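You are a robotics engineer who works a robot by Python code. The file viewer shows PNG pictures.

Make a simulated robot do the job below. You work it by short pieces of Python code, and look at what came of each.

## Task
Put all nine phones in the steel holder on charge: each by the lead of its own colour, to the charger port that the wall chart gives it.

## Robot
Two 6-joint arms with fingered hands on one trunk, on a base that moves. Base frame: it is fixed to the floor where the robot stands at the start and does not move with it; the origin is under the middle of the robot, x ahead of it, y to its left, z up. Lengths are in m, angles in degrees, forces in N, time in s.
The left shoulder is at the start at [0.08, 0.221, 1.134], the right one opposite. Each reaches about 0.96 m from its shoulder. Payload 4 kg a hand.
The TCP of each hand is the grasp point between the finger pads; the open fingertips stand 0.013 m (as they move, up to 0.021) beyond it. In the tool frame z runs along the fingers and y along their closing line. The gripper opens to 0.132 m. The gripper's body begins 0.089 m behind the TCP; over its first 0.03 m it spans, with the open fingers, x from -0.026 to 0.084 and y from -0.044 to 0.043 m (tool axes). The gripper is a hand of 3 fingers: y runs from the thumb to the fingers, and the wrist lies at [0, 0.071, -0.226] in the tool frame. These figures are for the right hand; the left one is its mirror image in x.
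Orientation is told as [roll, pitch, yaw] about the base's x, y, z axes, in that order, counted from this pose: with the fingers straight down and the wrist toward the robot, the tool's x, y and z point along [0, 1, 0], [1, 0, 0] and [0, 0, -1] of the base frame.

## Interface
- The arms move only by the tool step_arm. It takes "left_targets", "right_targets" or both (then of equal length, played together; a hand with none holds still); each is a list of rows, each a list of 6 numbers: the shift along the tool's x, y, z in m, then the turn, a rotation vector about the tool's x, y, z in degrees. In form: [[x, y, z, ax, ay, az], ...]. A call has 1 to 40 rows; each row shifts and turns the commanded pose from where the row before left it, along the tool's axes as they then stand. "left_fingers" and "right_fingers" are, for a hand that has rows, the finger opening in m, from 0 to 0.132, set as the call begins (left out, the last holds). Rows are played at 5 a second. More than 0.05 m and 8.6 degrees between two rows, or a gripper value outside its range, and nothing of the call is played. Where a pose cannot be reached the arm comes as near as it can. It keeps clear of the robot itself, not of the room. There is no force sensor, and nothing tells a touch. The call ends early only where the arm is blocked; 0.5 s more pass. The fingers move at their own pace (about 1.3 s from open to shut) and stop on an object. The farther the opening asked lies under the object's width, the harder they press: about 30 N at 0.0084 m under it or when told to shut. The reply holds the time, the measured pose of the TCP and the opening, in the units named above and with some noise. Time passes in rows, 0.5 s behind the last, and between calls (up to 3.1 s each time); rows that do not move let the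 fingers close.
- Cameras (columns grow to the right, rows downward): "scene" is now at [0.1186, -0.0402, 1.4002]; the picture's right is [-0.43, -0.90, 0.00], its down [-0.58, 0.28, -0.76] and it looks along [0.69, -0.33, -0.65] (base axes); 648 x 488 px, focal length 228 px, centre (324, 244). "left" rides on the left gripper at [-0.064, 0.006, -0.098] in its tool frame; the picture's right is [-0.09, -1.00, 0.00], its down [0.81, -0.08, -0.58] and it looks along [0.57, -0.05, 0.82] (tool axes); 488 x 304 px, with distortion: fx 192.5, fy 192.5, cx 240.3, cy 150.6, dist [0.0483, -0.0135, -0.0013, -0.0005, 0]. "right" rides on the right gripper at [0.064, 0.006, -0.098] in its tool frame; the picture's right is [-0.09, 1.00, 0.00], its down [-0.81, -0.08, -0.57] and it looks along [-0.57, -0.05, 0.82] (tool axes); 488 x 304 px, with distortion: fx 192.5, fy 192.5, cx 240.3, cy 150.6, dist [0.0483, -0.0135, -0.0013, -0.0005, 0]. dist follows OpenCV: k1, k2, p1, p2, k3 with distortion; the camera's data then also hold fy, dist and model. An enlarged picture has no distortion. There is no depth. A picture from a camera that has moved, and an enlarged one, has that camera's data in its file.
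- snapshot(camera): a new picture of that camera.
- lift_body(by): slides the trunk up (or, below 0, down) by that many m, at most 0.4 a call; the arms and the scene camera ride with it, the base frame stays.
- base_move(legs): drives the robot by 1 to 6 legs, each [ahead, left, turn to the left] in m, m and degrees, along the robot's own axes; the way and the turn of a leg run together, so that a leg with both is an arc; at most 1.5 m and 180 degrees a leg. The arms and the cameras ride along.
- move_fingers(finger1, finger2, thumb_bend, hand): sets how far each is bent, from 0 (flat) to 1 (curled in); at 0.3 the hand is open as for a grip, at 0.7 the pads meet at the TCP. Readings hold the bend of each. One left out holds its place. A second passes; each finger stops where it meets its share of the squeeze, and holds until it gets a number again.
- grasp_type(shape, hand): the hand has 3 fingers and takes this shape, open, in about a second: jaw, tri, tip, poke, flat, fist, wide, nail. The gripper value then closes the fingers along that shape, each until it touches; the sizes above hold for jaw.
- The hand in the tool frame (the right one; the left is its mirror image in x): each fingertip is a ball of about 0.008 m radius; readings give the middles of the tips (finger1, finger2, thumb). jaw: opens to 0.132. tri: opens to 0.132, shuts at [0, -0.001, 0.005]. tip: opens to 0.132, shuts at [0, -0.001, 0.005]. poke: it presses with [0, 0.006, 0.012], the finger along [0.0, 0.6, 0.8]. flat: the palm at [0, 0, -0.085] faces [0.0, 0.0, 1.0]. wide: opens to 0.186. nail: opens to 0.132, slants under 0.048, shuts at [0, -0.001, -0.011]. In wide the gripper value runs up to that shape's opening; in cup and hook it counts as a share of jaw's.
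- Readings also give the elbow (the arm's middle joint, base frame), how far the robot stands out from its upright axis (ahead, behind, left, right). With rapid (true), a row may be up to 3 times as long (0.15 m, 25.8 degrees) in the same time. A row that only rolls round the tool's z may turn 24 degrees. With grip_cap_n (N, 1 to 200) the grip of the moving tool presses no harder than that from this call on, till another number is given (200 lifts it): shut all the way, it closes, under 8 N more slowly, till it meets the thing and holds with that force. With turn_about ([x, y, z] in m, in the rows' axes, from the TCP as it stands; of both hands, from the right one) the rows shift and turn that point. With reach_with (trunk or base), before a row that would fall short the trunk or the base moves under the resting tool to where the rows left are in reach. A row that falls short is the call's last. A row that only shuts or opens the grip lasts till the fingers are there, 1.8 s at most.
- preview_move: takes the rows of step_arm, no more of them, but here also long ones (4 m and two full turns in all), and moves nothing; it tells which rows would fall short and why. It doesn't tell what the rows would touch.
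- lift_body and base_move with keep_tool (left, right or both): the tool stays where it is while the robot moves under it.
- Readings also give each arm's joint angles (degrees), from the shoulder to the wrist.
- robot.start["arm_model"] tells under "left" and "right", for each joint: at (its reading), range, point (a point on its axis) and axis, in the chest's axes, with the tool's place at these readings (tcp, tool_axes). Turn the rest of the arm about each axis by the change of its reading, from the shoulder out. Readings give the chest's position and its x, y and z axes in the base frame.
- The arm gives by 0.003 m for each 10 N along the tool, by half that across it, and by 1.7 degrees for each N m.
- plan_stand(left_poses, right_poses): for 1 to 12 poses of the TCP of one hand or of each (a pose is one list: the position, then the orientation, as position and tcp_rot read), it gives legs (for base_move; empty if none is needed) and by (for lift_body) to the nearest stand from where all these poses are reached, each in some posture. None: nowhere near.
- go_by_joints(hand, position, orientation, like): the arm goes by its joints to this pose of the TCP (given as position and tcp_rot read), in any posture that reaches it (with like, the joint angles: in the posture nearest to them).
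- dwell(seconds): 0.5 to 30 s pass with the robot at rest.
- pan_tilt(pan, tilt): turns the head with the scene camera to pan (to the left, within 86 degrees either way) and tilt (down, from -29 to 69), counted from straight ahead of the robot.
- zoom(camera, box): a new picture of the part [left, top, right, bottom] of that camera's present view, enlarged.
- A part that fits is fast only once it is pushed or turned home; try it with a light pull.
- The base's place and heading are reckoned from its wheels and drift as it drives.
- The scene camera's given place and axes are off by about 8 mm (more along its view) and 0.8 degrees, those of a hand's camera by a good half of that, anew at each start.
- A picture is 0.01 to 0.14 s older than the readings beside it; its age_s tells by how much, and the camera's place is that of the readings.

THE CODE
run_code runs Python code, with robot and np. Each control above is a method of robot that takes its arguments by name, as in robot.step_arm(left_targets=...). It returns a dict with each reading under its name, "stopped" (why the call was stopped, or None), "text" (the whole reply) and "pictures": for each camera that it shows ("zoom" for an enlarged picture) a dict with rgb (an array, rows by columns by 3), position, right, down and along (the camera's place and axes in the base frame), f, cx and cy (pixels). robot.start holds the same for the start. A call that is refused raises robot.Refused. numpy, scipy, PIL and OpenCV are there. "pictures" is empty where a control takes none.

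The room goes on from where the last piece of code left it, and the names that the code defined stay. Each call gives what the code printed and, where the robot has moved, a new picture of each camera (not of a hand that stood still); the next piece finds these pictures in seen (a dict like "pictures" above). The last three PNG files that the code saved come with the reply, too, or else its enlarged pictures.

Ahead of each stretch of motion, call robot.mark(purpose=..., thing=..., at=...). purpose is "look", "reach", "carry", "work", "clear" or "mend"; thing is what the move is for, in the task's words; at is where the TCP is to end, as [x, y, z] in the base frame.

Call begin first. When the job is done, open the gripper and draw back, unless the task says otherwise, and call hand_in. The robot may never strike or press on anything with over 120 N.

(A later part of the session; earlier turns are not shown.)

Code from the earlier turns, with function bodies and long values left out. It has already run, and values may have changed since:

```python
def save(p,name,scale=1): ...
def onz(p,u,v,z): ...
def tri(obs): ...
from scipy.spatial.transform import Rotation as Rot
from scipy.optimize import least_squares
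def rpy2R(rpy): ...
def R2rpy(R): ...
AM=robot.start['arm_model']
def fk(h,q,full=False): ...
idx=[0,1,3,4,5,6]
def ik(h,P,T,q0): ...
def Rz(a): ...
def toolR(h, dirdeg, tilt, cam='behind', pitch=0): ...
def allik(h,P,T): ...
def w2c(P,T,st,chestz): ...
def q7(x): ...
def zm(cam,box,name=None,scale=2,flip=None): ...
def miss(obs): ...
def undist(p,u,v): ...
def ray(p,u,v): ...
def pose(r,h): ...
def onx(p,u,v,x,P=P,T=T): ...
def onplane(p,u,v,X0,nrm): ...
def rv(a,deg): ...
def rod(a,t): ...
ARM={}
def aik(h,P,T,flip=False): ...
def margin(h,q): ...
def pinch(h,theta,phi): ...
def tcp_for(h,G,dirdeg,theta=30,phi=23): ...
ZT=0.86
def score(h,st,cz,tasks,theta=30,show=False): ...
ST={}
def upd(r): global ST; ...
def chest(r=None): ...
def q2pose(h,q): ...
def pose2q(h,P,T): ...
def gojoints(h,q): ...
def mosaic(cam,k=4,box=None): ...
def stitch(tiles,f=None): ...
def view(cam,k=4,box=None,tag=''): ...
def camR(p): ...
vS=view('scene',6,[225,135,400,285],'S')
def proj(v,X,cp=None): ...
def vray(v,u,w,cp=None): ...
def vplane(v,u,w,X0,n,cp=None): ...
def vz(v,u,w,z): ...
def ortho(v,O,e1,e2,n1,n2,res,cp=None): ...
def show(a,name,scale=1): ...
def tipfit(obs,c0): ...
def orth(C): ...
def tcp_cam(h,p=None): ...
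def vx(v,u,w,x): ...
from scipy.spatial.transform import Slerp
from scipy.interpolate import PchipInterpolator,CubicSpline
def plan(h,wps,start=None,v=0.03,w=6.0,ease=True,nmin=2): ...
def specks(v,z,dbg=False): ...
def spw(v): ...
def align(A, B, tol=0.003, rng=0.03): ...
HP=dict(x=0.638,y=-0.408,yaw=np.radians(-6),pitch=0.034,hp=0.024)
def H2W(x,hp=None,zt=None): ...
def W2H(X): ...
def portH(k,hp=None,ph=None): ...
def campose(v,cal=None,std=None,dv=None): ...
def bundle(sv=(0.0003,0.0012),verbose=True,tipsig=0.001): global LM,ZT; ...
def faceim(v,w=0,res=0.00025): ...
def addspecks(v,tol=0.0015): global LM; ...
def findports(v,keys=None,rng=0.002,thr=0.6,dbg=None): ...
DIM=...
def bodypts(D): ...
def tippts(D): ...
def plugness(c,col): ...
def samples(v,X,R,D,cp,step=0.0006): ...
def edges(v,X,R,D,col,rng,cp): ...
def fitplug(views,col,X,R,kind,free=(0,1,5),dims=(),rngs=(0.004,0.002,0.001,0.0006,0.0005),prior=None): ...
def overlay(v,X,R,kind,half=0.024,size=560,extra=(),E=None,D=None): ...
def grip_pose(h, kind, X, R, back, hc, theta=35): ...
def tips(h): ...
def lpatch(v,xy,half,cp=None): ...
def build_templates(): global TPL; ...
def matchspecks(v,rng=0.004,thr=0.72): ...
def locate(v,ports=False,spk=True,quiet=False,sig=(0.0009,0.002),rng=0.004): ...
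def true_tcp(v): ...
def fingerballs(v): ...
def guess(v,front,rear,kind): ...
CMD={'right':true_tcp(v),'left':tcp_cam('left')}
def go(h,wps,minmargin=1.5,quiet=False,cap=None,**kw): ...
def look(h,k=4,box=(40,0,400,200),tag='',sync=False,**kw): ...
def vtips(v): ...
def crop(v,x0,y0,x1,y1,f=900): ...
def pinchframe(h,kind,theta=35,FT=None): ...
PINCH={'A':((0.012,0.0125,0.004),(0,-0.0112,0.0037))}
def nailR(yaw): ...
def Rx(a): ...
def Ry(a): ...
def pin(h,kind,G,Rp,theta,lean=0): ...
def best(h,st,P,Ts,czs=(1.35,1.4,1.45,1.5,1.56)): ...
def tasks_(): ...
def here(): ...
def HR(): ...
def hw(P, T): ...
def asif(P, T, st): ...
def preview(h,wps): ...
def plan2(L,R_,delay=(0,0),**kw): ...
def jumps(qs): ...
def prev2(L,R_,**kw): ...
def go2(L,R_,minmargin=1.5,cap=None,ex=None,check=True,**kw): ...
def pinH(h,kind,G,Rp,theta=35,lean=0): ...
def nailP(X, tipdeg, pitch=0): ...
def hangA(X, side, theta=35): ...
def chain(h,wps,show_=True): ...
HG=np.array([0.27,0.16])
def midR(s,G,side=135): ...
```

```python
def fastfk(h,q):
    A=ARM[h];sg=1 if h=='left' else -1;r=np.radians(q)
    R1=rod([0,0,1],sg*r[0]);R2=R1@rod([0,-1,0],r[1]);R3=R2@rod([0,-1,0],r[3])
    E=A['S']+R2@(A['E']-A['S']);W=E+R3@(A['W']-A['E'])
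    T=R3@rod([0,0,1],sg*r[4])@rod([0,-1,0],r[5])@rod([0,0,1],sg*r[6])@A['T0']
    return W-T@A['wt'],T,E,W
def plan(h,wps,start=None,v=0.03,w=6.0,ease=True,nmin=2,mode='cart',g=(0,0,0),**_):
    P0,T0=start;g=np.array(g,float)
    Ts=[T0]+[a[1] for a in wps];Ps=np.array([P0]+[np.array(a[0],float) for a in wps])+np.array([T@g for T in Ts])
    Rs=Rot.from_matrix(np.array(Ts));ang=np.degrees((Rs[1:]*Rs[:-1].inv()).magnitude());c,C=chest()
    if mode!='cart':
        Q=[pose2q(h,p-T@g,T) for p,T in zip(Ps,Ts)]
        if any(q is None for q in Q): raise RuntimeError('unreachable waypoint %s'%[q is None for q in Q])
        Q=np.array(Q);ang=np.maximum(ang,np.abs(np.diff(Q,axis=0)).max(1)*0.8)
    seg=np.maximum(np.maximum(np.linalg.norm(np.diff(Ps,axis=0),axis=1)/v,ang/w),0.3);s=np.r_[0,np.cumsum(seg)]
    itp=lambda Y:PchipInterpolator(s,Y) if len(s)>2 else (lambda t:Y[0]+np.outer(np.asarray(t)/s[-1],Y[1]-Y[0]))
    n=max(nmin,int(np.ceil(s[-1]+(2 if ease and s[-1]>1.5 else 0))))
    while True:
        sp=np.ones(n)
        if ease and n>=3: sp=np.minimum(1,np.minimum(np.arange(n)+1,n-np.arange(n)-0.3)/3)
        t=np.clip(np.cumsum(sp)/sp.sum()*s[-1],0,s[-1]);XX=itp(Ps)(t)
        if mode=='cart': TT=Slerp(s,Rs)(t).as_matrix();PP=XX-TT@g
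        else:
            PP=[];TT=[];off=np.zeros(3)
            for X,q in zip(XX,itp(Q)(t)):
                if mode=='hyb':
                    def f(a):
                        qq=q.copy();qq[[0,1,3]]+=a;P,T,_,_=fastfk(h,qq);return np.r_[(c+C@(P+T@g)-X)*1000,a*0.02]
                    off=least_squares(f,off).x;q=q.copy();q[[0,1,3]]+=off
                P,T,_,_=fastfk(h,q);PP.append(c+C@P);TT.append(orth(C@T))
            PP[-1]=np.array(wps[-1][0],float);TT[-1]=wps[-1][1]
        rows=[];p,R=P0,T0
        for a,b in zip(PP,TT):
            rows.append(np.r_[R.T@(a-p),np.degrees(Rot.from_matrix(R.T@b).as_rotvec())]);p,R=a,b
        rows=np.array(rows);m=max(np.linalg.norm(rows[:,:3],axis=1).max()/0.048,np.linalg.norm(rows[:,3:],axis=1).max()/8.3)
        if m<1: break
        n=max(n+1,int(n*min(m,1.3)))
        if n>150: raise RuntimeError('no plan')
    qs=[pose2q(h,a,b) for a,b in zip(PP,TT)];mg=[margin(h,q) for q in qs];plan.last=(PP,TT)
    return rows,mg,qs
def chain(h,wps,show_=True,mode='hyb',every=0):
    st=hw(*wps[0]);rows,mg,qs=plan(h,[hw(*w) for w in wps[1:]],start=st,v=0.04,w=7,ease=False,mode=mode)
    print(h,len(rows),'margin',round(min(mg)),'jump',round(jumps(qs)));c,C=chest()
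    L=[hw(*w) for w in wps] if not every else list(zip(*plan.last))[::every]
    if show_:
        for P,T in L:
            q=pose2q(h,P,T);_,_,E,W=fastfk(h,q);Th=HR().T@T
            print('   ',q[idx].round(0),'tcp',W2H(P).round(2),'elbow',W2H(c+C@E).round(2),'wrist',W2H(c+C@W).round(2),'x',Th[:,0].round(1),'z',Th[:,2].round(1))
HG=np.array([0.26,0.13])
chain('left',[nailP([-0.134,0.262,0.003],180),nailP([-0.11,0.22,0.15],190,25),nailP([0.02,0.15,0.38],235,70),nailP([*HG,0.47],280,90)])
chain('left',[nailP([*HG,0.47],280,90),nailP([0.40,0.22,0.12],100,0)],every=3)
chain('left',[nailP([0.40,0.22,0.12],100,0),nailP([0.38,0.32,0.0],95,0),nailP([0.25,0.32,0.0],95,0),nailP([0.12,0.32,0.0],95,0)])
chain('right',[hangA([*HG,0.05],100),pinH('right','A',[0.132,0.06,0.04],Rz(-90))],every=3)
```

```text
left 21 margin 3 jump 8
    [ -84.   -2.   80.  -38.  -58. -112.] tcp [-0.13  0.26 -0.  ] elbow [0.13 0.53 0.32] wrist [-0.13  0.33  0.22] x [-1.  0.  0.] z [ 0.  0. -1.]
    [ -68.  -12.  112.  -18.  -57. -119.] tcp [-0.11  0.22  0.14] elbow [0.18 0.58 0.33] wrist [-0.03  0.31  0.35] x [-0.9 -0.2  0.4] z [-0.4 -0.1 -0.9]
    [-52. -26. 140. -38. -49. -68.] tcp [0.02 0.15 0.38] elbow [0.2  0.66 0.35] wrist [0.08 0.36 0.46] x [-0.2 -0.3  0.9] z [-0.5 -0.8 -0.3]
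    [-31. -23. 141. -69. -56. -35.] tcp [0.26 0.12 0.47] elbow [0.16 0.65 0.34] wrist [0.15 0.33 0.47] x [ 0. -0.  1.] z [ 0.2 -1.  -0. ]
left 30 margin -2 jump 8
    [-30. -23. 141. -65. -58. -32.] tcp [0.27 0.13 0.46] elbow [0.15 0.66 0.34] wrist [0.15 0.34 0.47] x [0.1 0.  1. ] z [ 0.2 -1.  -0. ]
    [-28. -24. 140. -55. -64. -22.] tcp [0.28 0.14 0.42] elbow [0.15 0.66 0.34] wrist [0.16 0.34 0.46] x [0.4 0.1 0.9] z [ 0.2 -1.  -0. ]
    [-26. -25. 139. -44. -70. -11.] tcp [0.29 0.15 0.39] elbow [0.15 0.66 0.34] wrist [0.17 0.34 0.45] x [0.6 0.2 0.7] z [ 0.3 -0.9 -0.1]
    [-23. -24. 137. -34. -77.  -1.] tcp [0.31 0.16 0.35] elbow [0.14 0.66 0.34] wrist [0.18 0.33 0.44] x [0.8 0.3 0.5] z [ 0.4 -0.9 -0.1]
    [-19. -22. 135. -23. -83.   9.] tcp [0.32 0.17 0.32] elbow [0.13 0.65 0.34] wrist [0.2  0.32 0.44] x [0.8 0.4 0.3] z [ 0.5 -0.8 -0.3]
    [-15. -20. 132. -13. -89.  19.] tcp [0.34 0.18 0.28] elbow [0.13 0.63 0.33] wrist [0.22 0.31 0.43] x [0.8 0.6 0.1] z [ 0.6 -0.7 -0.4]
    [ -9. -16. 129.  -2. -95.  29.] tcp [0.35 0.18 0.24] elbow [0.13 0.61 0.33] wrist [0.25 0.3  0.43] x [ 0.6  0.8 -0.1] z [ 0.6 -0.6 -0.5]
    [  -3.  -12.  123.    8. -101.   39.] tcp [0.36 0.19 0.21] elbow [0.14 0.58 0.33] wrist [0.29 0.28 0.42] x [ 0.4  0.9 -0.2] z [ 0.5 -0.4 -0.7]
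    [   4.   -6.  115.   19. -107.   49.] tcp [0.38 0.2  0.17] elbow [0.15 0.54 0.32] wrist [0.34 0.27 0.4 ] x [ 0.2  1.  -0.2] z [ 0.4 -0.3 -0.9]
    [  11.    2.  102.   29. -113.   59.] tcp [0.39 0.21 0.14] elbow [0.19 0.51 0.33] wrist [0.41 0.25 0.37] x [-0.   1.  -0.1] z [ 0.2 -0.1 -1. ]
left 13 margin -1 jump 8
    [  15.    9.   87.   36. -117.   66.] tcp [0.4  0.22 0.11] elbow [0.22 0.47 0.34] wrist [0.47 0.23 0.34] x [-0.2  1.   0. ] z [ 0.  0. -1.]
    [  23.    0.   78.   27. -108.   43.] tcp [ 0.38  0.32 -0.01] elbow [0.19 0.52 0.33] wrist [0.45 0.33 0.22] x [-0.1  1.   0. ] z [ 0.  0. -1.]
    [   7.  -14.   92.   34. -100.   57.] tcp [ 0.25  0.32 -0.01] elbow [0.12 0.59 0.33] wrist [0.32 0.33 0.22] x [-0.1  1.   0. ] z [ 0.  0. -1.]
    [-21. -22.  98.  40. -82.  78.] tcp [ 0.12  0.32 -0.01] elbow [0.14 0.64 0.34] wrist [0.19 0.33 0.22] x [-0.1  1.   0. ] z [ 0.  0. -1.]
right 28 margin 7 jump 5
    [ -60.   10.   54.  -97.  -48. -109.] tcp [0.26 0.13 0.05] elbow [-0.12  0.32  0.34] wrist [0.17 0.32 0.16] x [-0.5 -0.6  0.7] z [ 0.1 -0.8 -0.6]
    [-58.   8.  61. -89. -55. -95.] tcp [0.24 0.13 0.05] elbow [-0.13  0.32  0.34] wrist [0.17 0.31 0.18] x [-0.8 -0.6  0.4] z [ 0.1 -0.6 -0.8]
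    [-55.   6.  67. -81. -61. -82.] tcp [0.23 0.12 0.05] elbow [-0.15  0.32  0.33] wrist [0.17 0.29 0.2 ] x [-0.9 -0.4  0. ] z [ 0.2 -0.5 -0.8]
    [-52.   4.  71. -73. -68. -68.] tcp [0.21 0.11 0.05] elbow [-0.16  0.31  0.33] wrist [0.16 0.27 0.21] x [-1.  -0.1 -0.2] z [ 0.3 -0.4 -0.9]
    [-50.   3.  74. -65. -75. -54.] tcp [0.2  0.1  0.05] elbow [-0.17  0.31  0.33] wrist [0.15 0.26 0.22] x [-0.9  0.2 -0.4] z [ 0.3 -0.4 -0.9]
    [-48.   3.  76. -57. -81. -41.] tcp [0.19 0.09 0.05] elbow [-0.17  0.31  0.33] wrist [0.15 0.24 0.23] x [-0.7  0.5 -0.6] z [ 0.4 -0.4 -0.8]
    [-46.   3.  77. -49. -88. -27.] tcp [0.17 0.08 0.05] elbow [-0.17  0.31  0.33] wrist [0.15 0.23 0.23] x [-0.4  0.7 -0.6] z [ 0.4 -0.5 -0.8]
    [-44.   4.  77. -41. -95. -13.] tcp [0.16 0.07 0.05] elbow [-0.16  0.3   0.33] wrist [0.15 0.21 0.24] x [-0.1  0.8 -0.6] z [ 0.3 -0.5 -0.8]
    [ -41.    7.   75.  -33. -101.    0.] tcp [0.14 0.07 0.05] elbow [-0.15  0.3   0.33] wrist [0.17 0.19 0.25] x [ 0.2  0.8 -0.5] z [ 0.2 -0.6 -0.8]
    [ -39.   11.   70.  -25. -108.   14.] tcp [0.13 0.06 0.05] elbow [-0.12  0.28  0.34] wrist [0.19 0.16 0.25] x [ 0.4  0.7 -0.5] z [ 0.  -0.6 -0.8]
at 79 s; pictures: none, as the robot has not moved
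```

```python
def qpose(h,x):
    c,C=chest();P,T,_,_=fastfk(h,q7(x));return c+C@P,orth(C@T)
Xw=vz(vS,742+14,803+5,ZT+0.0064);Xw[2]=ZT+0.0032
Xw,Rw_,_,info=fitplug([vS],'white',Xw,Rz(170),'C');print(W2H(Xw),Rot.from_matrix(HR().T@Rw_).as_rotvec(degrees=True),info)
show(overlay(vS,Xw,Rw_,'C',E=fitplug.E[0]),'a.png')
def nailW(X,R,kind,dz):  # left-hand TCP pose over a plug lying on the table (world frame); dz = nails over the table
    T=R@np.diag([1.,-1,-1]);c=X+R@[-DIM[kind]['L']/2,0,0];return np.array([c[0],c[1],ZT-0.0027+dz]),T
RWAIT=[78,12,92,-25,-90,0]
P,T=qpose('right',RWAIT);print(W2H(P),[W2H(chest()[0]+chest()[1]@a).round(2) for a in fastfk('right',q7(RWAIT))[2:]])
Rwp=[(CMD['right'][0]+HR()@[-0.03,0.05,0.12],CMD['right'][1]),qpose('right',[-25,-8,122,-28,-95,-45]),qpose('right',[30,-8,122,-26,-95,-20]),qpose('right',RWAIT)]
Lwp=[hw(*nailP([0.22,0.2,0.2],215)),nailW(Xw,Rw_,'C',0.045)]
p=prev2(Lwp,Rwp,delay=(9,0),v=0.045,w=8,mode='joint')
plan('right',Rwp,start=CMD['right'],mode='joint',v=0.045,w=8);print(W2H(np.array(plan.last[0]))[::2].round(2).tolist())
plan('left',Lwp,start=CMD['left'],mode='joint',v=0.045,w=8);print(W2H(np.array(plan.last[0]))[::2].round(2).tolist())
```

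```text
[-0.1529  0.2546  0.0032] [  0.       0.     179.9854] {'n': 85, 'tot': 97, 'inl': 45, 'med': 0.174}
[-0.7293 -0.0087  0.2204] [array([-0.31,  0.24,  0.34]), array([-0.57,  0.01,  0.39])]
  left 45 margin 12 jump 4 end q [ -84.   -1.   88.  -35.  -65. -117.]
  right 45 margin 20 jump 9 end q [ 78.  12.  92. -25. -90.  -0.]
   ['every row is in reach']
[[0.31, 0.02, 0.02], [0.31, 0.03, 0.06], [0.3, 0.05, 0.11], [0.27, 0.07, 0.14], [0.24, 0.07, 0.16], [0.2, 0.07, 0.18], [0.17, 0.06, 0.21], [0.13, 0.05, 0.23], [0.11, 0.03, 0.24], [0.1, 0.01, 0.24], [0.06, -0.04, 0.25], [-0.0, -0.08, 0.25], [-0.08, -0.12, 0.25], [-0.17, -0.14, 0.26], [-0.25, -0.14, 0.26], [-0.32, -0.14, 0.26], [-0.38, -0.13, 0.26], [-0.45, -0.12, 0.25], [-0.51, -0.1, 0.25], [-0.58, -0.08, 0.24], [-0.65, -0.06, 0.23], [-0.71, -0.02, 0.22], [-0.73, -0.01, 0.22]]
[[0.53, 0.39, 0.31], [0.49, 0.36, 0.29], [0.46, 0.33, 0.27], [0.42, 0.31, 0.26], [0.38, 0.28, 0.24], [0.35, 0.25, 0.23], [0.3, 0.23, 0.22], [0.26, 0.21, 0.2], [0.2, 0.2, 0.19], [0.15, 0.19, 0.17], [0.09, 0.18, 0.14], [0.02, 0.19, 0.11], [-0.05, 0.21, 0.08], [-0.12, 0.24, 0.05], [-0.14, 0.25, 0.04]]
at 79 s; pictures: scene, a.png
```

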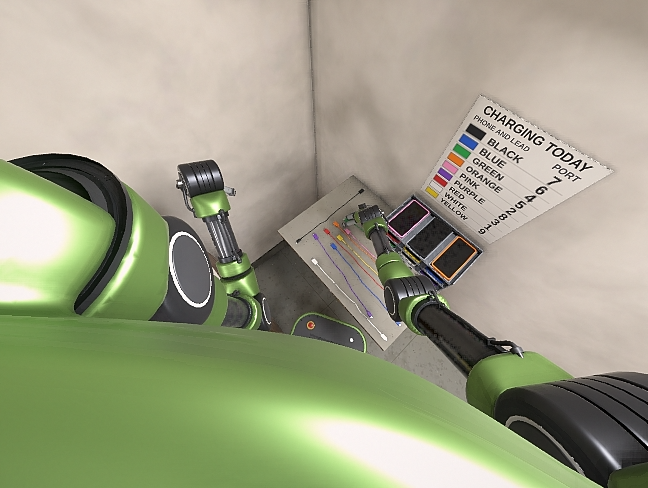

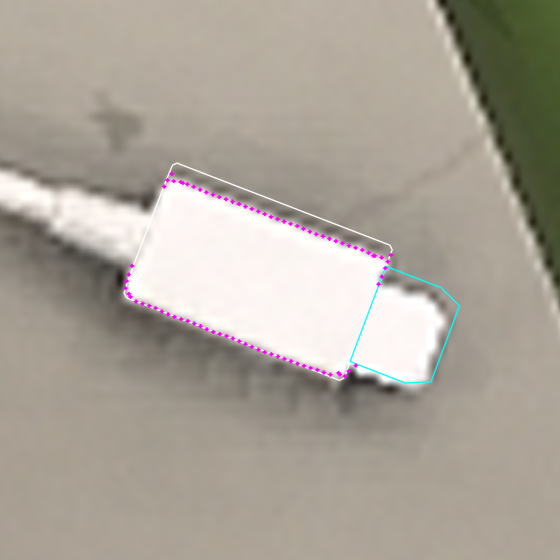

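```python
import inspect
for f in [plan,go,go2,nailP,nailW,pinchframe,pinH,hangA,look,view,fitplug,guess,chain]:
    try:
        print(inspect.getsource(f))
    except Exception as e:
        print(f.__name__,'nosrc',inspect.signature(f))
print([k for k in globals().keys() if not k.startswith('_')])
r=robot.snapshot(camera='scene')
print(r['text'])
save(r['pictures']['scene'],'sc.png',2)
```

```text
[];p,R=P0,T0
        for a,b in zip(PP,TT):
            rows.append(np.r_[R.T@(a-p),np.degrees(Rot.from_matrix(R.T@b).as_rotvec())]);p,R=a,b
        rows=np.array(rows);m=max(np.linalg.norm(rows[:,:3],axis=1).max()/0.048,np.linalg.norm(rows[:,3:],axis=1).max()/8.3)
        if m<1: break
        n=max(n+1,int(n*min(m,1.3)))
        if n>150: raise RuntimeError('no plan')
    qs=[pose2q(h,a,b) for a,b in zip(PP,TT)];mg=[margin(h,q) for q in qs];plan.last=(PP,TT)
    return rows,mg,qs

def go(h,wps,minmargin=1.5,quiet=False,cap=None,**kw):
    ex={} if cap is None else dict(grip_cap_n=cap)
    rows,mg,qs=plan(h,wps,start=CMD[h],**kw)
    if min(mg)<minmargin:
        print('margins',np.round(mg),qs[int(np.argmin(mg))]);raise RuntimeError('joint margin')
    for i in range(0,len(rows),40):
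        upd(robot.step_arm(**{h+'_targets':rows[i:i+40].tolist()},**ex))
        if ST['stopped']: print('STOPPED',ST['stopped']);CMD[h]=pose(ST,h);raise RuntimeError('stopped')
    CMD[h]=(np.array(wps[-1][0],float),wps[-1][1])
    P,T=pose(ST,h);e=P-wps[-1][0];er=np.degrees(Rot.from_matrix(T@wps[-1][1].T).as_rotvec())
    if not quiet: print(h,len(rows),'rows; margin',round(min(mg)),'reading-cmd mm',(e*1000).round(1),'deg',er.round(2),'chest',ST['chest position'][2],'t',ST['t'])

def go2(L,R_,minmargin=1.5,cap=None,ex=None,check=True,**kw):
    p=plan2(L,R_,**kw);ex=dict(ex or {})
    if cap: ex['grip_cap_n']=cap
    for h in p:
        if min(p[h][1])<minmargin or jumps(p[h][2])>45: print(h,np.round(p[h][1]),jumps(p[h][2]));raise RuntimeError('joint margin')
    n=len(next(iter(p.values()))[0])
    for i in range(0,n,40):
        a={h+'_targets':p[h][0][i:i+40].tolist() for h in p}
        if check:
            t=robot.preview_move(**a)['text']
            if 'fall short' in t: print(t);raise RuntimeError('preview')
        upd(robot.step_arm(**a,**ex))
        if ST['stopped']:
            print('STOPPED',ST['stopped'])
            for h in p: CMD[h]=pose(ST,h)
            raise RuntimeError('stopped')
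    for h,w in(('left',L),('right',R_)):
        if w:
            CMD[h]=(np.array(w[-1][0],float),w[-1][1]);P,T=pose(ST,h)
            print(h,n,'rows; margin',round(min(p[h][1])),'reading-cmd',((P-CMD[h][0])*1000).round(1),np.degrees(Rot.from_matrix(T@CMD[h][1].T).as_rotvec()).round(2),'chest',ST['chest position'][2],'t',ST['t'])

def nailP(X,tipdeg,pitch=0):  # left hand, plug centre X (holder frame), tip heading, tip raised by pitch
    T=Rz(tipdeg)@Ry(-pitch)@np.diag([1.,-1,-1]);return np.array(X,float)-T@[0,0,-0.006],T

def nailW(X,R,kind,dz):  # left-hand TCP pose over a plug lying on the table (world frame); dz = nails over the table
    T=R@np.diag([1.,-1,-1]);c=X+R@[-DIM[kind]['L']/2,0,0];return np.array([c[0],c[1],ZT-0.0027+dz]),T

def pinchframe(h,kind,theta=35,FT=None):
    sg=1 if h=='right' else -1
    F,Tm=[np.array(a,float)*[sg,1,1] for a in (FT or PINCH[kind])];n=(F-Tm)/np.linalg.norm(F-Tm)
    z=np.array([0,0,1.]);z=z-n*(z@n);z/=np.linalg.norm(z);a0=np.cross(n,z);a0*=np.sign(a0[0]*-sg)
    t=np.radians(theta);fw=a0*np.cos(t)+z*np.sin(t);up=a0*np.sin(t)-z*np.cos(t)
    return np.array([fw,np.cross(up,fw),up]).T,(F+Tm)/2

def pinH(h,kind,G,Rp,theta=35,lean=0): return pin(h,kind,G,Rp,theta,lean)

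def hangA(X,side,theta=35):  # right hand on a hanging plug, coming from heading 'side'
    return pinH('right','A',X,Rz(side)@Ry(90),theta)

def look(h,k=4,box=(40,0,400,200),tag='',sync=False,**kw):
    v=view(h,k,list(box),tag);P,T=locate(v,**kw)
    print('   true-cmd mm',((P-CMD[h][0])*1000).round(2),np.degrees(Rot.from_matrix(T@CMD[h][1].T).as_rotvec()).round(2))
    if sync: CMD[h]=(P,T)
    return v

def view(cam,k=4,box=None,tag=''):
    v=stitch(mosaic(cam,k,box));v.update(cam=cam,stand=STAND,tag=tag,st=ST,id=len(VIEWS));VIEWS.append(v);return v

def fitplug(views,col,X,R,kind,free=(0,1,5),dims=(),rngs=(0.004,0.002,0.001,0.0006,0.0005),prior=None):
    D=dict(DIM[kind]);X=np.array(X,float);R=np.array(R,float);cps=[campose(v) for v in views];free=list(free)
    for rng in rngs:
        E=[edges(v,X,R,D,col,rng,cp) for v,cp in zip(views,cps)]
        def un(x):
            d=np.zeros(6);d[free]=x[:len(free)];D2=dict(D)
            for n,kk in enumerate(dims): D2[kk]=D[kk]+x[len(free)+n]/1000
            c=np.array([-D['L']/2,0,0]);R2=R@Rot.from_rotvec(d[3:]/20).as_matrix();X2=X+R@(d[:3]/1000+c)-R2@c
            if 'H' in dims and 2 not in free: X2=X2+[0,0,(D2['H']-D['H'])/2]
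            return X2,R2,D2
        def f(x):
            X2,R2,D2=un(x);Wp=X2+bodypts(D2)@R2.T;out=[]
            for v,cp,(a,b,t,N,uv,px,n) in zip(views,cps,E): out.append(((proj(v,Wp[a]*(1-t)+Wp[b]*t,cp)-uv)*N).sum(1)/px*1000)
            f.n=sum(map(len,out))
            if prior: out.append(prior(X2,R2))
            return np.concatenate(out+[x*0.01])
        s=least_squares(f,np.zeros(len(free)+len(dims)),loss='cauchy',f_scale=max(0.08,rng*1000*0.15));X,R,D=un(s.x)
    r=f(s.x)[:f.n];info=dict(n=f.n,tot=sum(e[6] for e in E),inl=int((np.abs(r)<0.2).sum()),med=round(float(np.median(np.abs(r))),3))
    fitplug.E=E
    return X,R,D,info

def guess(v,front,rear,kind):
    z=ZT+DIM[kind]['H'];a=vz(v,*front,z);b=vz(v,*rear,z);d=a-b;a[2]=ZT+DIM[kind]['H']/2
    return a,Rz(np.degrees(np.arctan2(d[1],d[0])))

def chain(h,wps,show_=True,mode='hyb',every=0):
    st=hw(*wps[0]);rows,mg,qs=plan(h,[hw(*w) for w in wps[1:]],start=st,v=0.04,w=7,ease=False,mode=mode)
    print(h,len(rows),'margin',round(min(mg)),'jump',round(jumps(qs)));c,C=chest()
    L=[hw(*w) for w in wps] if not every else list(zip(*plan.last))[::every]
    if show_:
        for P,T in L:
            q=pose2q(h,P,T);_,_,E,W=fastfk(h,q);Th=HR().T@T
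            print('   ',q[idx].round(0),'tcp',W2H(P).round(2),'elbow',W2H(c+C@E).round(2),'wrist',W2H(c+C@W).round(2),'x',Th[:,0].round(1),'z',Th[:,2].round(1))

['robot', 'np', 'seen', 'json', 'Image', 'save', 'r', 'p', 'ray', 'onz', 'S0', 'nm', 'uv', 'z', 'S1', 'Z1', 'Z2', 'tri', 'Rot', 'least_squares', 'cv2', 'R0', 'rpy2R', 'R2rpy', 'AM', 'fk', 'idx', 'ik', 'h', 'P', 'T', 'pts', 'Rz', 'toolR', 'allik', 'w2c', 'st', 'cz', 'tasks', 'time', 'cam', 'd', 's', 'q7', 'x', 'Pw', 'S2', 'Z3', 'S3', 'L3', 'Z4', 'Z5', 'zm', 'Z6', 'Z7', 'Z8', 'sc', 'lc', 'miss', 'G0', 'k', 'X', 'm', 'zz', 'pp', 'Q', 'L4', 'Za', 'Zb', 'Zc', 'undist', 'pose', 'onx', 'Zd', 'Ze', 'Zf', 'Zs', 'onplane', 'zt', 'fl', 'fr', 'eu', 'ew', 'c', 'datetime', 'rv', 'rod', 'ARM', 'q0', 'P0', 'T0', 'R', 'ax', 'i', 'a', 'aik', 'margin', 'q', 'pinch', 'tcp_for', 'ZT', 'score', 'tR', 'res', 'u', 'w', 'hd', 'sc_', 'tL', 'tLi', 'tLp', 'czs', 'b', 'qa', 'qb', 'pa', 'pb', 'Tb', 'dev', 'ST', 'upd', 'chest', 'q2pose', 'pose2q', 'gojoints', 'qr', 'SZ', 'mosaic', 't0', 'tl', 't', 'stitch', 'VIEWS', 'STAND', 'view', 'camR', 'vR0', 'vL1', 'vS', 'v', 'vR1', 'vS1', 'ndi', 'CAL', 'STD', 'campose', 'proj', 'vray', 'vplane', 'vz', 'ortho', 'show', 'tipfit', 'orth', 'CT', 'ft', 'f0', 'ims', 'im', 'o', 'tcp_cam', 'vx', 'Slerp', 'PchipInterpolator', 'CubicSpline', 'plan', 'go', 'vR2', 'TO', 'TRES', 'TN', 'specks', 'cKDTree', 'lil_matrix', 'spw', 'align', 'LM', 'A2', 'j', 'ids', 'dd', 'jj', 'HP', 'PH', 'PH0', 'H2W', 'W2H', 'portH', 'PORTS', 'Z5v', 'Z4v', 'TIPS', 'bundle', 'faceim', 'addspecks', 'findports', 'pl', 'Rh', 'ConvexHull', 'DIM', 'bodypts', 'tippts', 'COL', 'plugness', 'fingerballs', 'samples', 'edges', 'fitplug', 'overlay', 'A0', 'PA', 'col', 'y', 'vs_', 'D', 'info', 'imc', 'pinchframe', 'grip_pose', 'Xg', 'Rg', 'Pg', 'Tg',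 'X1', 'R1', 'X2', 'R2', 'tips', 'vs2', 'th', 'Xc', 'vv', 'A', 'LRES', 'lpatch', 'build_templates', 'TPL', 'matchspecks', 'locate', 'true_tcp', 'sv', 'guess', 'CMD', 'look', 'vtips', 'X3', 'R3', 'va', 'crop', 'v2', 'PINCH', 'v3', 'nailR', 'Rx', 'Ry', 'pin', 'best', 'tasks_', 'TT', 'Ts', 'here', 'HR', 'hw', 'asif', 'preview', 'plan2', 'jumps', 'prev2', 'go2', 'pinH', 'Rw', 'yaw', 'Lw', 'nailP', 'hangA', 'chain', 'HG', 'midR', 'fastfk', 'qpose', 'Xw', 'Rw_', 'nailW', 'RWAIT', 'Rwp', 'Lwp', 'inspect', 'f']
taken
at 79 s; pictures: sc.png
```

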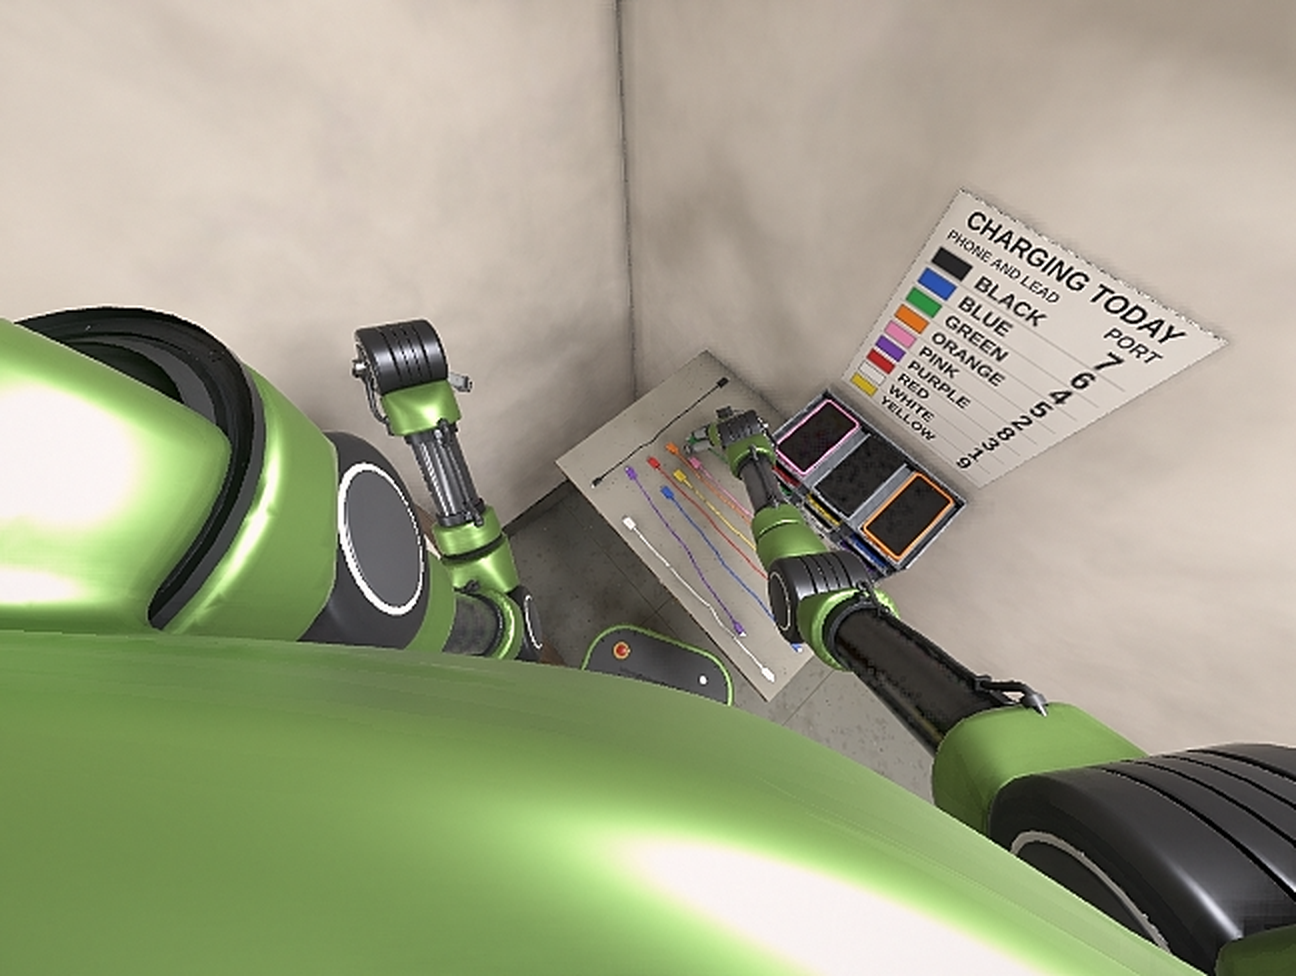

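```python
print(ST['text'])
print([ (W2H(p).round(3)) for p,t in Rwp],[ (W2H(p).round(3)) for p,t in Lwp])
for h in ('left','right'):
    for j in AM[h]['joints'] if 'joints' in AM[h] else []: print(h,j)
print(AM['right'])
```

```text
t: 79.2
left_position: [1.2125, -0.0624, 1.1745]
left_tcp_rot: [23.3, 0.8, -146.5]
left_gripper_width: 0.0348
left_shape: fingers
left_bend: [1.0, 0.6, 0.6]
left_fingertips: [[-0.0124, -0.0224, -0.0431], [0.0121, 0.025, 0.0045], [0.0004, -0.0252, 0.0031]]
left_joint angles: [34.7, -4.9, 0.0, 136.2, -27.4, -92.4, -117.9]
left_elbow: [0.8605, 0.1197, 1.1839]
right_position: [0.9479, -0.4215, 0.8797]
right_tcp_rot: [-32.2, -14.3, 79.0]
right_gripper_width: 0.0343
right_shape: fingers
right_bend: [0.61, 1.0, 0.6]
right_fingertips: [[0.0118, 0.0245, 0.0009], [-0.012, -0.0215, -0.0442], [0.0, -0.0229, 0.0025]]
right_joint angles: [-26.0, 23.8, 0.0, 46.5, -20.9, -35.7, -90.1]
right_elbow: [0.5952, -0.1804, 1.2355]
trunk travel left (down, up): [-0.814, 0.026]
robot x, y, heading: [0.6166, 0.1032, -65.9]
stands out: [0.666, 0.29, 0.537, 0.316]
chest position: [0.6194, 0.1028, 1.5616]
chest axes: [[0.4098, -0.9122, -0.0008], [0.9122, 0.4098, -0.0006], [0.0008, -0.0004, 1.0]]
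head pan, tilt: [19.9, 66.0]
[array([0.275, 0.064, 0.134]), array([0.114, 0.027, 0.241]), array([-0.296, -0.141,  0.26 ]), array([-0.729, -0.009,  0.22 ])] [array([0.22 , 0.2  , 0.194]), array([-0.143,  0.255,  0.042])]
{'at': [6.11, 91.3, 0.0, 120.93, 4.11, 108.01, -3.41], 'range': [[-107.0, 107.0], [-66.0, 124.0], [0.0, 0.0], [2.0, 147.0], [-164.0, 164.0], [-115.0, 115.0], [-172.0, 172.0]], 'point': [[0.0759, -0.2206, 0.104], [0.0763, -0.2207, 0.0004], [0.1881, -0.2326, 0.0033], [0.448, -0.2604, 0.0481], [0.4215, -0.2576, 0.1608], [0.2975, -0.2444, 0.3572], [0.2528, -0.2444, 0.3033]], 'axis': [[0.0033, -0.0002, -1.0], [-0.1064, -0.9943, -0.0002], [0.0, 0.0, 0.0], [-0.1064, -0.9943, -0.0002], [-0.5331, 0.0569, 0.8441], [-0.0459, -0.9982, 0.0382], [-0.6385, -0.0001, -0.7696]], 'slides': [False, False, False, False, False, False, False], 'tcp': [0.2281, -0.2444, 0.1312], 'tool_axes': [[0.0001, 1.0, -0.0002], [1.0, -0.0001, 0.0055], [0.0055, -0.0002, -1.0]]}
at 79 s; pictures: none, as the robot has not moved
```

```python
def spheres(h,P,T,q=None):
    """rough sphere model of one arm in the holder frame: (centre, radius, is_hand)"""
    q=pose2q(h,P,T) if q is None else q
    c,C=chest();_,_,E,W=fastfk(h,q);S=c+C@np.array(AM[h]['point'][1]);E=c+C@E;W=c+C@W;sg=1 if h=='right' else -1
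    out=[(S+(E-S)*t,0.065) for t in np.linspace(0.3,1,6)]+[(E+(W-E)*t,0.055) for t in np.linspace(0.1,1,9)]
    hand=[((0,0.045,-0.19),0.045),((0,0.02,-0.15),0.04),((0,0.018,-0.11),0.03),((0,-0.018,-0.11),0.03),((0.064,0.006,-0.105),0.024),((-0.065,0,-0.125),0.024),
          ((0.008,0.045,-0.05),0.018),((-0.008,0.045,-0.05),0.018),((0,-0.045,-0.05),0.014),((0.012,0.03,-0.02),0.011),((0,-0.03,-0.02),0.011)]
    out+=[(P+T@(np.array(a)*[sg,1,1]),r) for a,r in hand]
    return np.array([W2H(a) for a,r in out]),np.array([r for a,r in out])
def boxd(X,lo,hi):
    d=np.maximum(np.maximum(np.array(lo)-X,X-np.array(hi)),0);return np.linalg.norm(d,axis=1)
def envclear(h,P,T,q=None):
    X,r=spheres(h,P,T,q)
    return dict(wall=(X[:,1]+0.195-r).min(),holder=(boxd(X,(-0.161,-0.2,0),(0.161,0,0.185))-r).min(),table=(boxd(X,(-0.179,-0.2,-0.03),(0.49,0.293,0))-r).min(),
                desk=(boxd(X,(0.16,0.60,-0.9),(1.5,1.5,0.0))-r).min())
def armdist(L,R_):
    a,ra=spheres('left',*L);b,rb=spheres('right',*R_);return (np.linalg.norm(a[:,None]-b[None],axis=2)-ra[:,None]-rb[None]).min()
def rows2poses(h,rows):
    P,T=CMD[h];out=[]
    for r in rows:
        P=P+T@r[:3];T=T@Rot.from_rotvec(np.radians(r[3:])).as_matrix();out.append((P,T))
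    return out
def check2(L,R_,verbose=0,prev=True,**kw):
    p=plan2(L,R_,**kw);n=len(next(iter(p.values()))[0]);PS={h:rows2poses(h,p[h][0]) if h in p else [CMD[h]]*n for h in('left','right')}
    for h in p:
        E=[envclear(h,*a) for a in PS[h]]
        print(' ',h,n,'rows margin',round(min(p[h][1])),'jump',round(jumps(p[h][2])),{k:(round(min(e[k] for e in E)*1000),int(np.argmin([e[k] for e in E]))) for k in E[0]},'end q',p[h][2][-1][idx].round(0))
    d=[armdist(a,b) for a,b in zip(PS['left'],PS['right'])];print('  arms apart mm',round(min(d)*1000),'at row',int(np.argmin(d)),'end',round(d[-1]*1000))
    if verbose:
        for i in range(0,n,verbose): print('   ',i,*[(W2H(PS[h][i][0]).round(2),pose2q(h,*PS[h][i])[idx].round(0)) for h in p],round(d[i]*1000))
    if prev:
        t=robot.preview_move(**{h+'_targets':p[h][0][:40].tolist() for h in p})['text'];print('  ',[l[:400] for l in t.split('\n') if 'fingertips' not in l][:3])
    return PS
Lp=nailW(Xw,Rw_,'C',0.0)
print('left pick q',pose2q('left',*Lp)[idx].round(0))
Rp_=Rz(-90)
for k in ('p1','p5','p9'):
    P,T=hw(*pinH('right','A',portH(k)+[0,0.016,0],Rz(-90),35));print(k,'right',pose2q('right',P,T)[idx].round(0),{a:round(b*1000) for a,b in envclear('right',P,T).items()})
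    P,T=hw(*pinH('left','A',portH(k)+[0,0.016,0],Rz(-90),35));q=pose2q('left',P,T);print(k,'left',None if q is None else q[idx].round(0))
for side in (150,165,180):
    P,T=hw(*hangA([0.43,0.2,0.06],side));print(side,pose2q('right',P,T)[idx].round(0))
for q in ([78,12,92,-25,-90,0],[70,15,100,-25,-90,-30],[85,15,100,-25,-100,-30],[85,25,100,-25,-100,-30],[95,20,100,-25,-100,-30],[60,20,110,-25,-105,-30]):
    P,T=qpose('right',q);print(q,W2H(P).round(2),round(armdist(Lp,(P,T))*1000),{a:round(b*1000) for a,b in envclear('right',P,T).items()})
```

```text
left pick q [ -84.    0.   78.  -38.  -58. -112.]
p1 right [ -34.   15.   63.  -26. -103.   11.] {'wall': 198, 'holder': 3, 'table': 31, 'desk': 463}
p1 left [-40.  10.  69. -37. -75. -34.]
p5 right [ -24.   -4.   86.  -30. -102.    0.] {'wall': 198, 'holder': 3, 'table': 31, 'desk': 477}
p5 left [-56.  18.  59. -37. -82. -20.]
p9 right [ -6. -18.  98. -35. -91. -14.] {'wall': 198, 'holder': 3, 'table': 31, 'desk': 507}
p9 left [-69.  36.  27. -35. -79.  -3.]
150 [-52.  22.  38. 145. -22. -19.]
165 [-45.  23.  36. 113. -37.   5.]
Traceback (most recent call last):
  File "code67", line 41, in <module>
    P,T=hw(*hangA([0.43,0.2,0.06],side));print(side,pose2q('right',P,T)[idx].round(0))
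                                                    ~~~~~~~~~~~~~~~~~~~^^^^^
TypeError: 'NoneType' object is not subscriptable
at 79 s; pictures: none, as the robot has not moved
```

```python
for q in ([78,12,92,-25,-90,0],[70,15,100,-25,-90,-30],[85,15,100,-25,-100,-30],[85,25,100,-25,-100,-30],[95,20,100,-25,-100,-30],[60,20,110,-25,-105,-30],[60,30,110,-25,-105,-30],[70,0,110,-25,-105,-30]):
    P,T=qpose('right',q);print(q,W2H(P).round(2),round(armdist(Lp,(P,T))*1000),{a:round(b*1000) for a,b in envclear('right',P,T).items()})
X,r=spheres('left',*Lp);print(X[[0,5,10,14]].round(2))
for X in ([0.43,0.2,0.06],[0.36,0.2,0.06],[0.3,0.2,0.06],[0.3,0.2,0.12],[0.36,0.26,0.10],[0.28,0.26,0.06]):
    s=''
    for side in (120,135,150,165,180,200,220,240,270):
        P,T=hw(*hangA(X,side));q=pose2q('right',P,T);s+=f'\n    {side} {None if q is None else q[idx].round(0)}'
    print(X,s)
```

```text
[78, 12, 92, -25, -90, 0] [-0.73 -0.01  0.22] 104 {'wall': 142, 'holder': 263, 'table': 303, 'desk': 619}
[70, 15, 100, -25, -90, -30] [-0.67 -0.13  0.3 ] 118 {'wall': 47, 'holder': 248, 'table': 309, 'desk': 636}
[85, 15, 100, -25, -100, -30] [-0.74  0.03  0.27] 126 {'wall': 182, 'holder': 278, 'table': 318, 'desk': 639}
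[85, 25, 100, -25, -100, -30] [-0.8  -0.01  0.38] 190 {'wall': 150, 'holder': 298, 'table': 366, 'desk': 705}
[95, 20, 100, -25, -100, -30] [-0.82  0.1   0.33] 162 {'wall': 258, 'holder': 311, 'table': 348, 'desk': 670}
[60, 20, 110, -25, -105, -30] [-0.58 -0.18  0.39] 142 {'wall': -7, 'holder': 227, 'table': 320, 'desk': 662}
[60, 30, 110, -25, -105, -30] [-0.6  -0.22  0.5 ] 205 {'wall': -42, 'holder': 239, 'table': 361, 'desk': 723}
[70, 0, 110, -25, -105, -30] [-0.57 -0.    0.2 ] 34 {'wall': 155, 'holder': 257, 'table': 269, 'desk': 544}
[[ 0.14  0.54  0.59]
 [ 0.12  0.52  0.33]
 [-0.02  0.41  0.27]
 [-0.14  0.33  0.22]]
[0.43, 0.2, 0.06] 
    120 None
    135 [ -58.   28.   27. -158.  -24.  -68.]
    150 [-52.  22.  38. 145. -22. -19.]
    165 [-45.  23.  36. 113. -37.   5.]
    180 None
    200 None
    220 None
    240 None
    270 None
[0.36, 0.2, 0.06] 
    120 [ -64.   18.   44. -114.  -32. -105.]
    135 [ -58.   10.   55. -145.  -15.  -82.]
    150 [-50.   7.  59. 128. -18.  -2.]
    165 [-42.   8.  58. 102. -37.  17.]
    180 [-35.  13.  51.  92. -57.  18.]
    200 [-29.  31.  22.  83. -79.   5.]
    220 None
    240 None
    270 None
[0.3, 0.2, 0.06] 
    120 [ -65.    6.   61. -106.  -31. -114.]
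    135 [ -58.   -0.   68. -139.  -13.  -87.]
    150 [-49.  -3.  71. 120. -18.   6.]
    165 [-39.  -2.  70.  97. -40.  21.]
    180 [-31.   3.  64.  88. -61.  21.]
    200 [-25.  15.  48.  79. -84.  15.]
    220 None
    240 None
    270 None
[0.3, 0.2, 0.12] 
    120 [ -65.    2.   77.  -86.  -30. -137.]
    135 [ -58.   -4.   83.  -82.   -9. -146.]
    150 [-49.  -7.  86.  84. -15.  43.]
    165 [-39.  -5.  84.  84. -40.  38.]
    180 [-31.  -1.  80.  82. -62.  34.]
    200 [-25.  10.  67.  78. -87.  28.]
    220 [ -23.   25.   45.   71. -105.   15.]
    240 None
    270 None
[0.36, 0.26, 0.1] 
    120 [ -72.   15.   56.  -95.  -37. -124.]
    135 [ -67.    7.   67. -101.  -17. -124.]
    150 [-59.   3.  72. 122.  -6.   7.]
    165 [-51.   2.  72.  93. -28.  31.]
    180 [-43.   6.  69.  87. -50.  30.]
    200 [-35.  15.  56.  82. -76.  24.]
    220 [-32.  36.  20.  73. -93.   6.]
    240 None
    270 None
[0.28, 0.26, 0.06] 
    120 [ -75.    4.   63.  -99.  -40. -118.]
    135 [ -68.   -3.   71. -115.  -21. -109.]
    150 [-59.  -7.  75. 152. -11. -23.]
    165 [-48.  -7.  75. 103. -31.  18.]
    180 [-38.  -4.  72.  91. -54.  22.]
    200 [-30.   6.  61.  81. -80.  19.]
    220 [-28.  21.  39.  71. -98.   8.]
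    240 None
    270 None
at 79 s; pictures: none, as the robot has not moved
```

```python
P,T=CMD['right']
RWAIT=[76,10,100,-25,-95,0]
Rwp=[(P+[0,0,0.05]-T[:,2]*0.01,T),qpose('right',[-18,0,85,-25,-65,-55]),qpose('right',[28,-20,113,-25,-95,-15]),qpose('right',RWAIT)]
Lwp=[Lwp[0],nailW(Xw,Rw_,'C',0.045)]
PS=check2(Lwp,Rwp,verbose=3,delay=(9,0),v=0.045,w=8,mode='joint')
```

```text
left 40 rows margin 12 jump 5 {'wall': (321, 31), 'holder': (126, 31), 'table': (51, 39), 'desk': (261, 30)} end q [ -84.   -1.   88.  -35.  -65. -117.]
  right 40 rows margin 20 jump 8 {'wall': (125, 34), 'holder': (-30, 7), 'table': (22, 0), 'desk': (476, 28)} end q [ 76.  10. 100. -25. -95.  -0.]
  arms apart mm 54 at row 36 end 70
    0 (array([0.53, 0.4 , 0.31]), array([  34.,   -5.,  135.,  -28.,  -92., -117.])) (array([0.31, 0.01, 0.02]), array([-26.,  25.,  46., -20., -36., -91.])) 268
    3 (array([0.53, 0.4 , 0.31]), array([  34.,   -5.,  135.,  -28.,  -92., -117.])) (array([0.29, 0.01, 0.07]), array([-25.,  18.,  65., -16., -49., -96.])) 273
    6 (array([0.53, 0.4 , 0.31]), array([  34.,   -5.,  135.,  -28.,  -92., -117.])) (array([0.23, 0.01, 0.07]), array([-23.,  10.,  75., -20., -56., -81.])) 286
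    9 (array([0.53, 0.39, 0.31]), array([  33.,   -5.,  135.,  -27.,  -91., -119.])) (array([ 0.16, -0.01,  0.06]), array([-20.,   2.,  82., -24., -63., -60.])) 298
    12 (array([0.48, 0.35, 0.28]), array([  25.,   -8.,  135.,  -24.,  -89., -130.])) (array([ 0.1 , -0.03,  0.06]), array([-15.,  -3.,  90., -25., -69., -48.])) 303
    15 (array([0.43, 0.31, 0.26]), array([  15.,  -10.,  134.,  -22.,  -86., -139.])) (array([ 0.01, -0.04,  0.07]), array([ -7.,  -9.,  97., -25., -77., -39.])) 307
    18 (array([0.38, 0.27, 0.24]), array([   5.,  -12.,  132.,  -20.,  -84., -146.])) (array([-0.09, -0.04,  0.08]), array([  2., -14., 104., -25., -85., -30.])) 307
    21 (array([0.32, 0.24, 0.22]), array([  -7.,  -12.,  129.,  -20.,  -81., -150.])) (array([-0.18, -0.03,  0.1 ]), array([ 13., -18., 110., -25., -91., -23.])) 300
    24 (array([0.26, 0.21, 0.2 ]), array([ -19.,  -13.,  126.,  -19.,  -78., -151.])) (array([-0.26, -0.02,  0.1 ]), array([ 24., -20., 113., -25., -95., -17.])) 291
    27 (array([0.18, 0.19, 0.18]), array([ -31.,  -12.,  122.,  -20.,  -75., -151.])) (array([-0.33, -0.01,  0.11]), array([ 34., -19., 113., -25., -95., -12.])) 254
    30 (array([0.1 , 0.18, 0.15]), array([ -45.,  -11.,  116.,  -22.,  -72., -146.])) (array([-0.41, -0.02,  0.13]), array([ 45., -15., 111., -25., -95.,  -8.])) 193
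    33 (array([0.01, 0.19, 0.11]), array([ -59.,   -8.,  106.,  -26.,  -69., -137.])) (array([-0.51, -0.04,  0.17]), array([ 57.,  -7., 108., -25., -95.,  -4.])) 109
    36 (array([-0.09,  0.22,  0.07]), array([ -75.,   -4.,   95.,  -32.,  -66., -125.])) (array([-0.63, -0.03,  0.22]), array([ 69.,   3., 104., -25., -95.,  -1.])) 54
    39 (array([-0.14,  0.25,  0.04]), array([ -84.,   -1.,   88.,  -35.,  -65., -117.])) (array([-0.71, -0.01,  0.25]), array([ 76.,  10., 100., -25., -95.,  -0.])) 70
   ['every row is in reach']
at 79 s; pictures: scene
```

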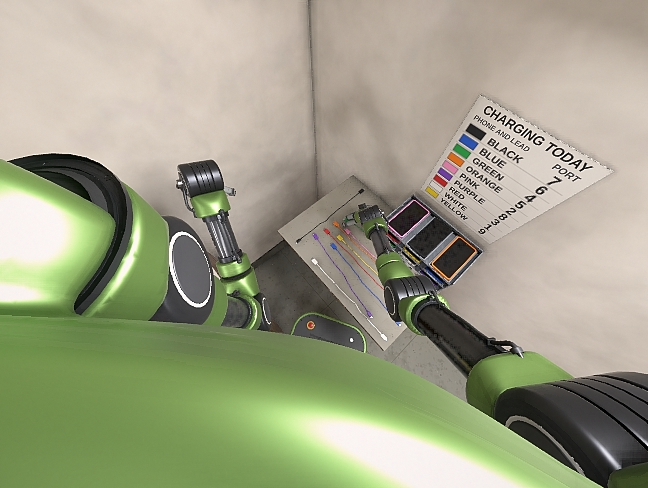

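```python
def qat(h,X,wr,q0=None):
    c,C=chest();Xw_=H2W(np.array(X,float));q0=q0 or ([0,0,90])
    s=least_squares(lambda a:(c+C@fastfk(h,q7(list(a)+list(wr)))[0]-Xw_)*1000,q0)
    if s.cost>0.01: print('qat miss',s.cost)
    return qpose(h,list(s.x)+list(wr))
Rwp=[(P+[0,0,0.05]-T[:,2]*0.01,T),qat('right',(0.2,0.07,0.14),(-25,-65,-65)),qat('right',(-0.05,0.08,0.16),(-25,-92,-30)),qat('right',(-0.33,0.03,0.17),(-25,-98,-10)),qpose('right',RWAIT)]
PS=check2(Lwp,Rwp,verbose=4,delay=(11,0),v=0.045,w=8,mode='joint')
```

```text
left 40 rows margin 12 jump 6 {'wall': (321, 31), 'holder': (126, 31), 'table': (51, 39), 'desk': (261, 31)} end q [ -84.   -1.   88.  -35.  -65. -117.]
  right 40 rows margin 17 jump 9 {'wall': (138, 1), 'holder': (1, 5), 'table': (21, 0), 'desk': (457, 30)} end q [ 76.  10. 100. -25. -95.  -0.]
  arms apart mm 49 at row 36 end 70
    0 (array([0.53, 0.4 , 0.31]), array([  34.,   -5.,  135.,  -28.,  -92., -117.])) (array([0.31, 0.01, 0.02]), array([-26.,  25.,  46., -20., -36., -91.])) 269
    4 (array([0.53, 0.4 , 0.31]), array([  34.,   -5.,  135.,  -28.,  -92., -117.])) (array([0.28, 0.03, 0.1 ]), array([-26.,  12.,  76., -18., -53., -90.])) 277
    8 (array([0.53, 0.4 , 0.31]), array([  34.,   -5.,  135.,  -28.,  -92., -117.])) (array([0.18, 0.08, 0.14]), array([-29.,  -8., 105., -25., -68., -61.])) 266
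    12 (array([0.51, 0.38, 0.3 ]), array([  31.,   -6.,  135.,  -26.,  -91., -122.])) (array([0.05, 0.09, 0.15]), array([-25., -22., 121., -25., -82., -43.])) 283
    16 (array([0.44, 0.32, 0.27]), array([  17.,  -10.,  134.,  -22.,  -87., -138.])) (array([-0.05,  0.08,  0.16]), array([-16., -29., 128., -25., -92., -30.])) 305
    20 (array([0.37, 0.27, 0.24]), array([   2.,  -12.,  131.,  -20.,  -83., -147.])) (array([-0.13,  0.04,  0.16]), array([ -1., -29., 128., -25., -95., -21.])) 314
    24 (array([0.28, 0.22, 0.21]), array([ -15.,  -12.,  127.,  -19.,  -79., -151.])) (array([-0.25,  0.02,  0.17]), array([ 20., -28., 127., -25., -97., -14.])) 286
    28 (array([0.18, 0.19, 0.18]), array([ -32.,  -12.,  122.,  -20.,  -75., -151.])) (array([-0.35,  0.03,  0.17]), array([ 38., -27., 127., -25., -98.,  -9.])) 239
    32 (array([0.05, 0.19, 0.13]), array([ -52.,   -9.,  111.,  -24.,  -71., -142.])) (array([-0.47,  0.01,  0.18]), array([ 55., -17., 119., -25., -97.,  -4.])) 148
    36 (array([-0.08,  0.22,  0.07]), array([ -74.,   -4.,   95.,  -31.,  -66., -126.])) (array([-0.63, -0.01,  0.22]), array([ 70.,   1., 106., -25., -96.,  -1.])) 49
   ["right hand would fall short: row 25, 26, 27, 28, 29, 30, 31, 32, 33, 34, 35, 36, 37, 38, 39, 40 (row 25: the arm would meet the robot's body; short by 0.012 m and 3.0 degrees; another posture of the arm reaches the last pose; with reach_with the robot looks for a place from which the rows are in reach)"]
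at 79 s; pictures: scene
```

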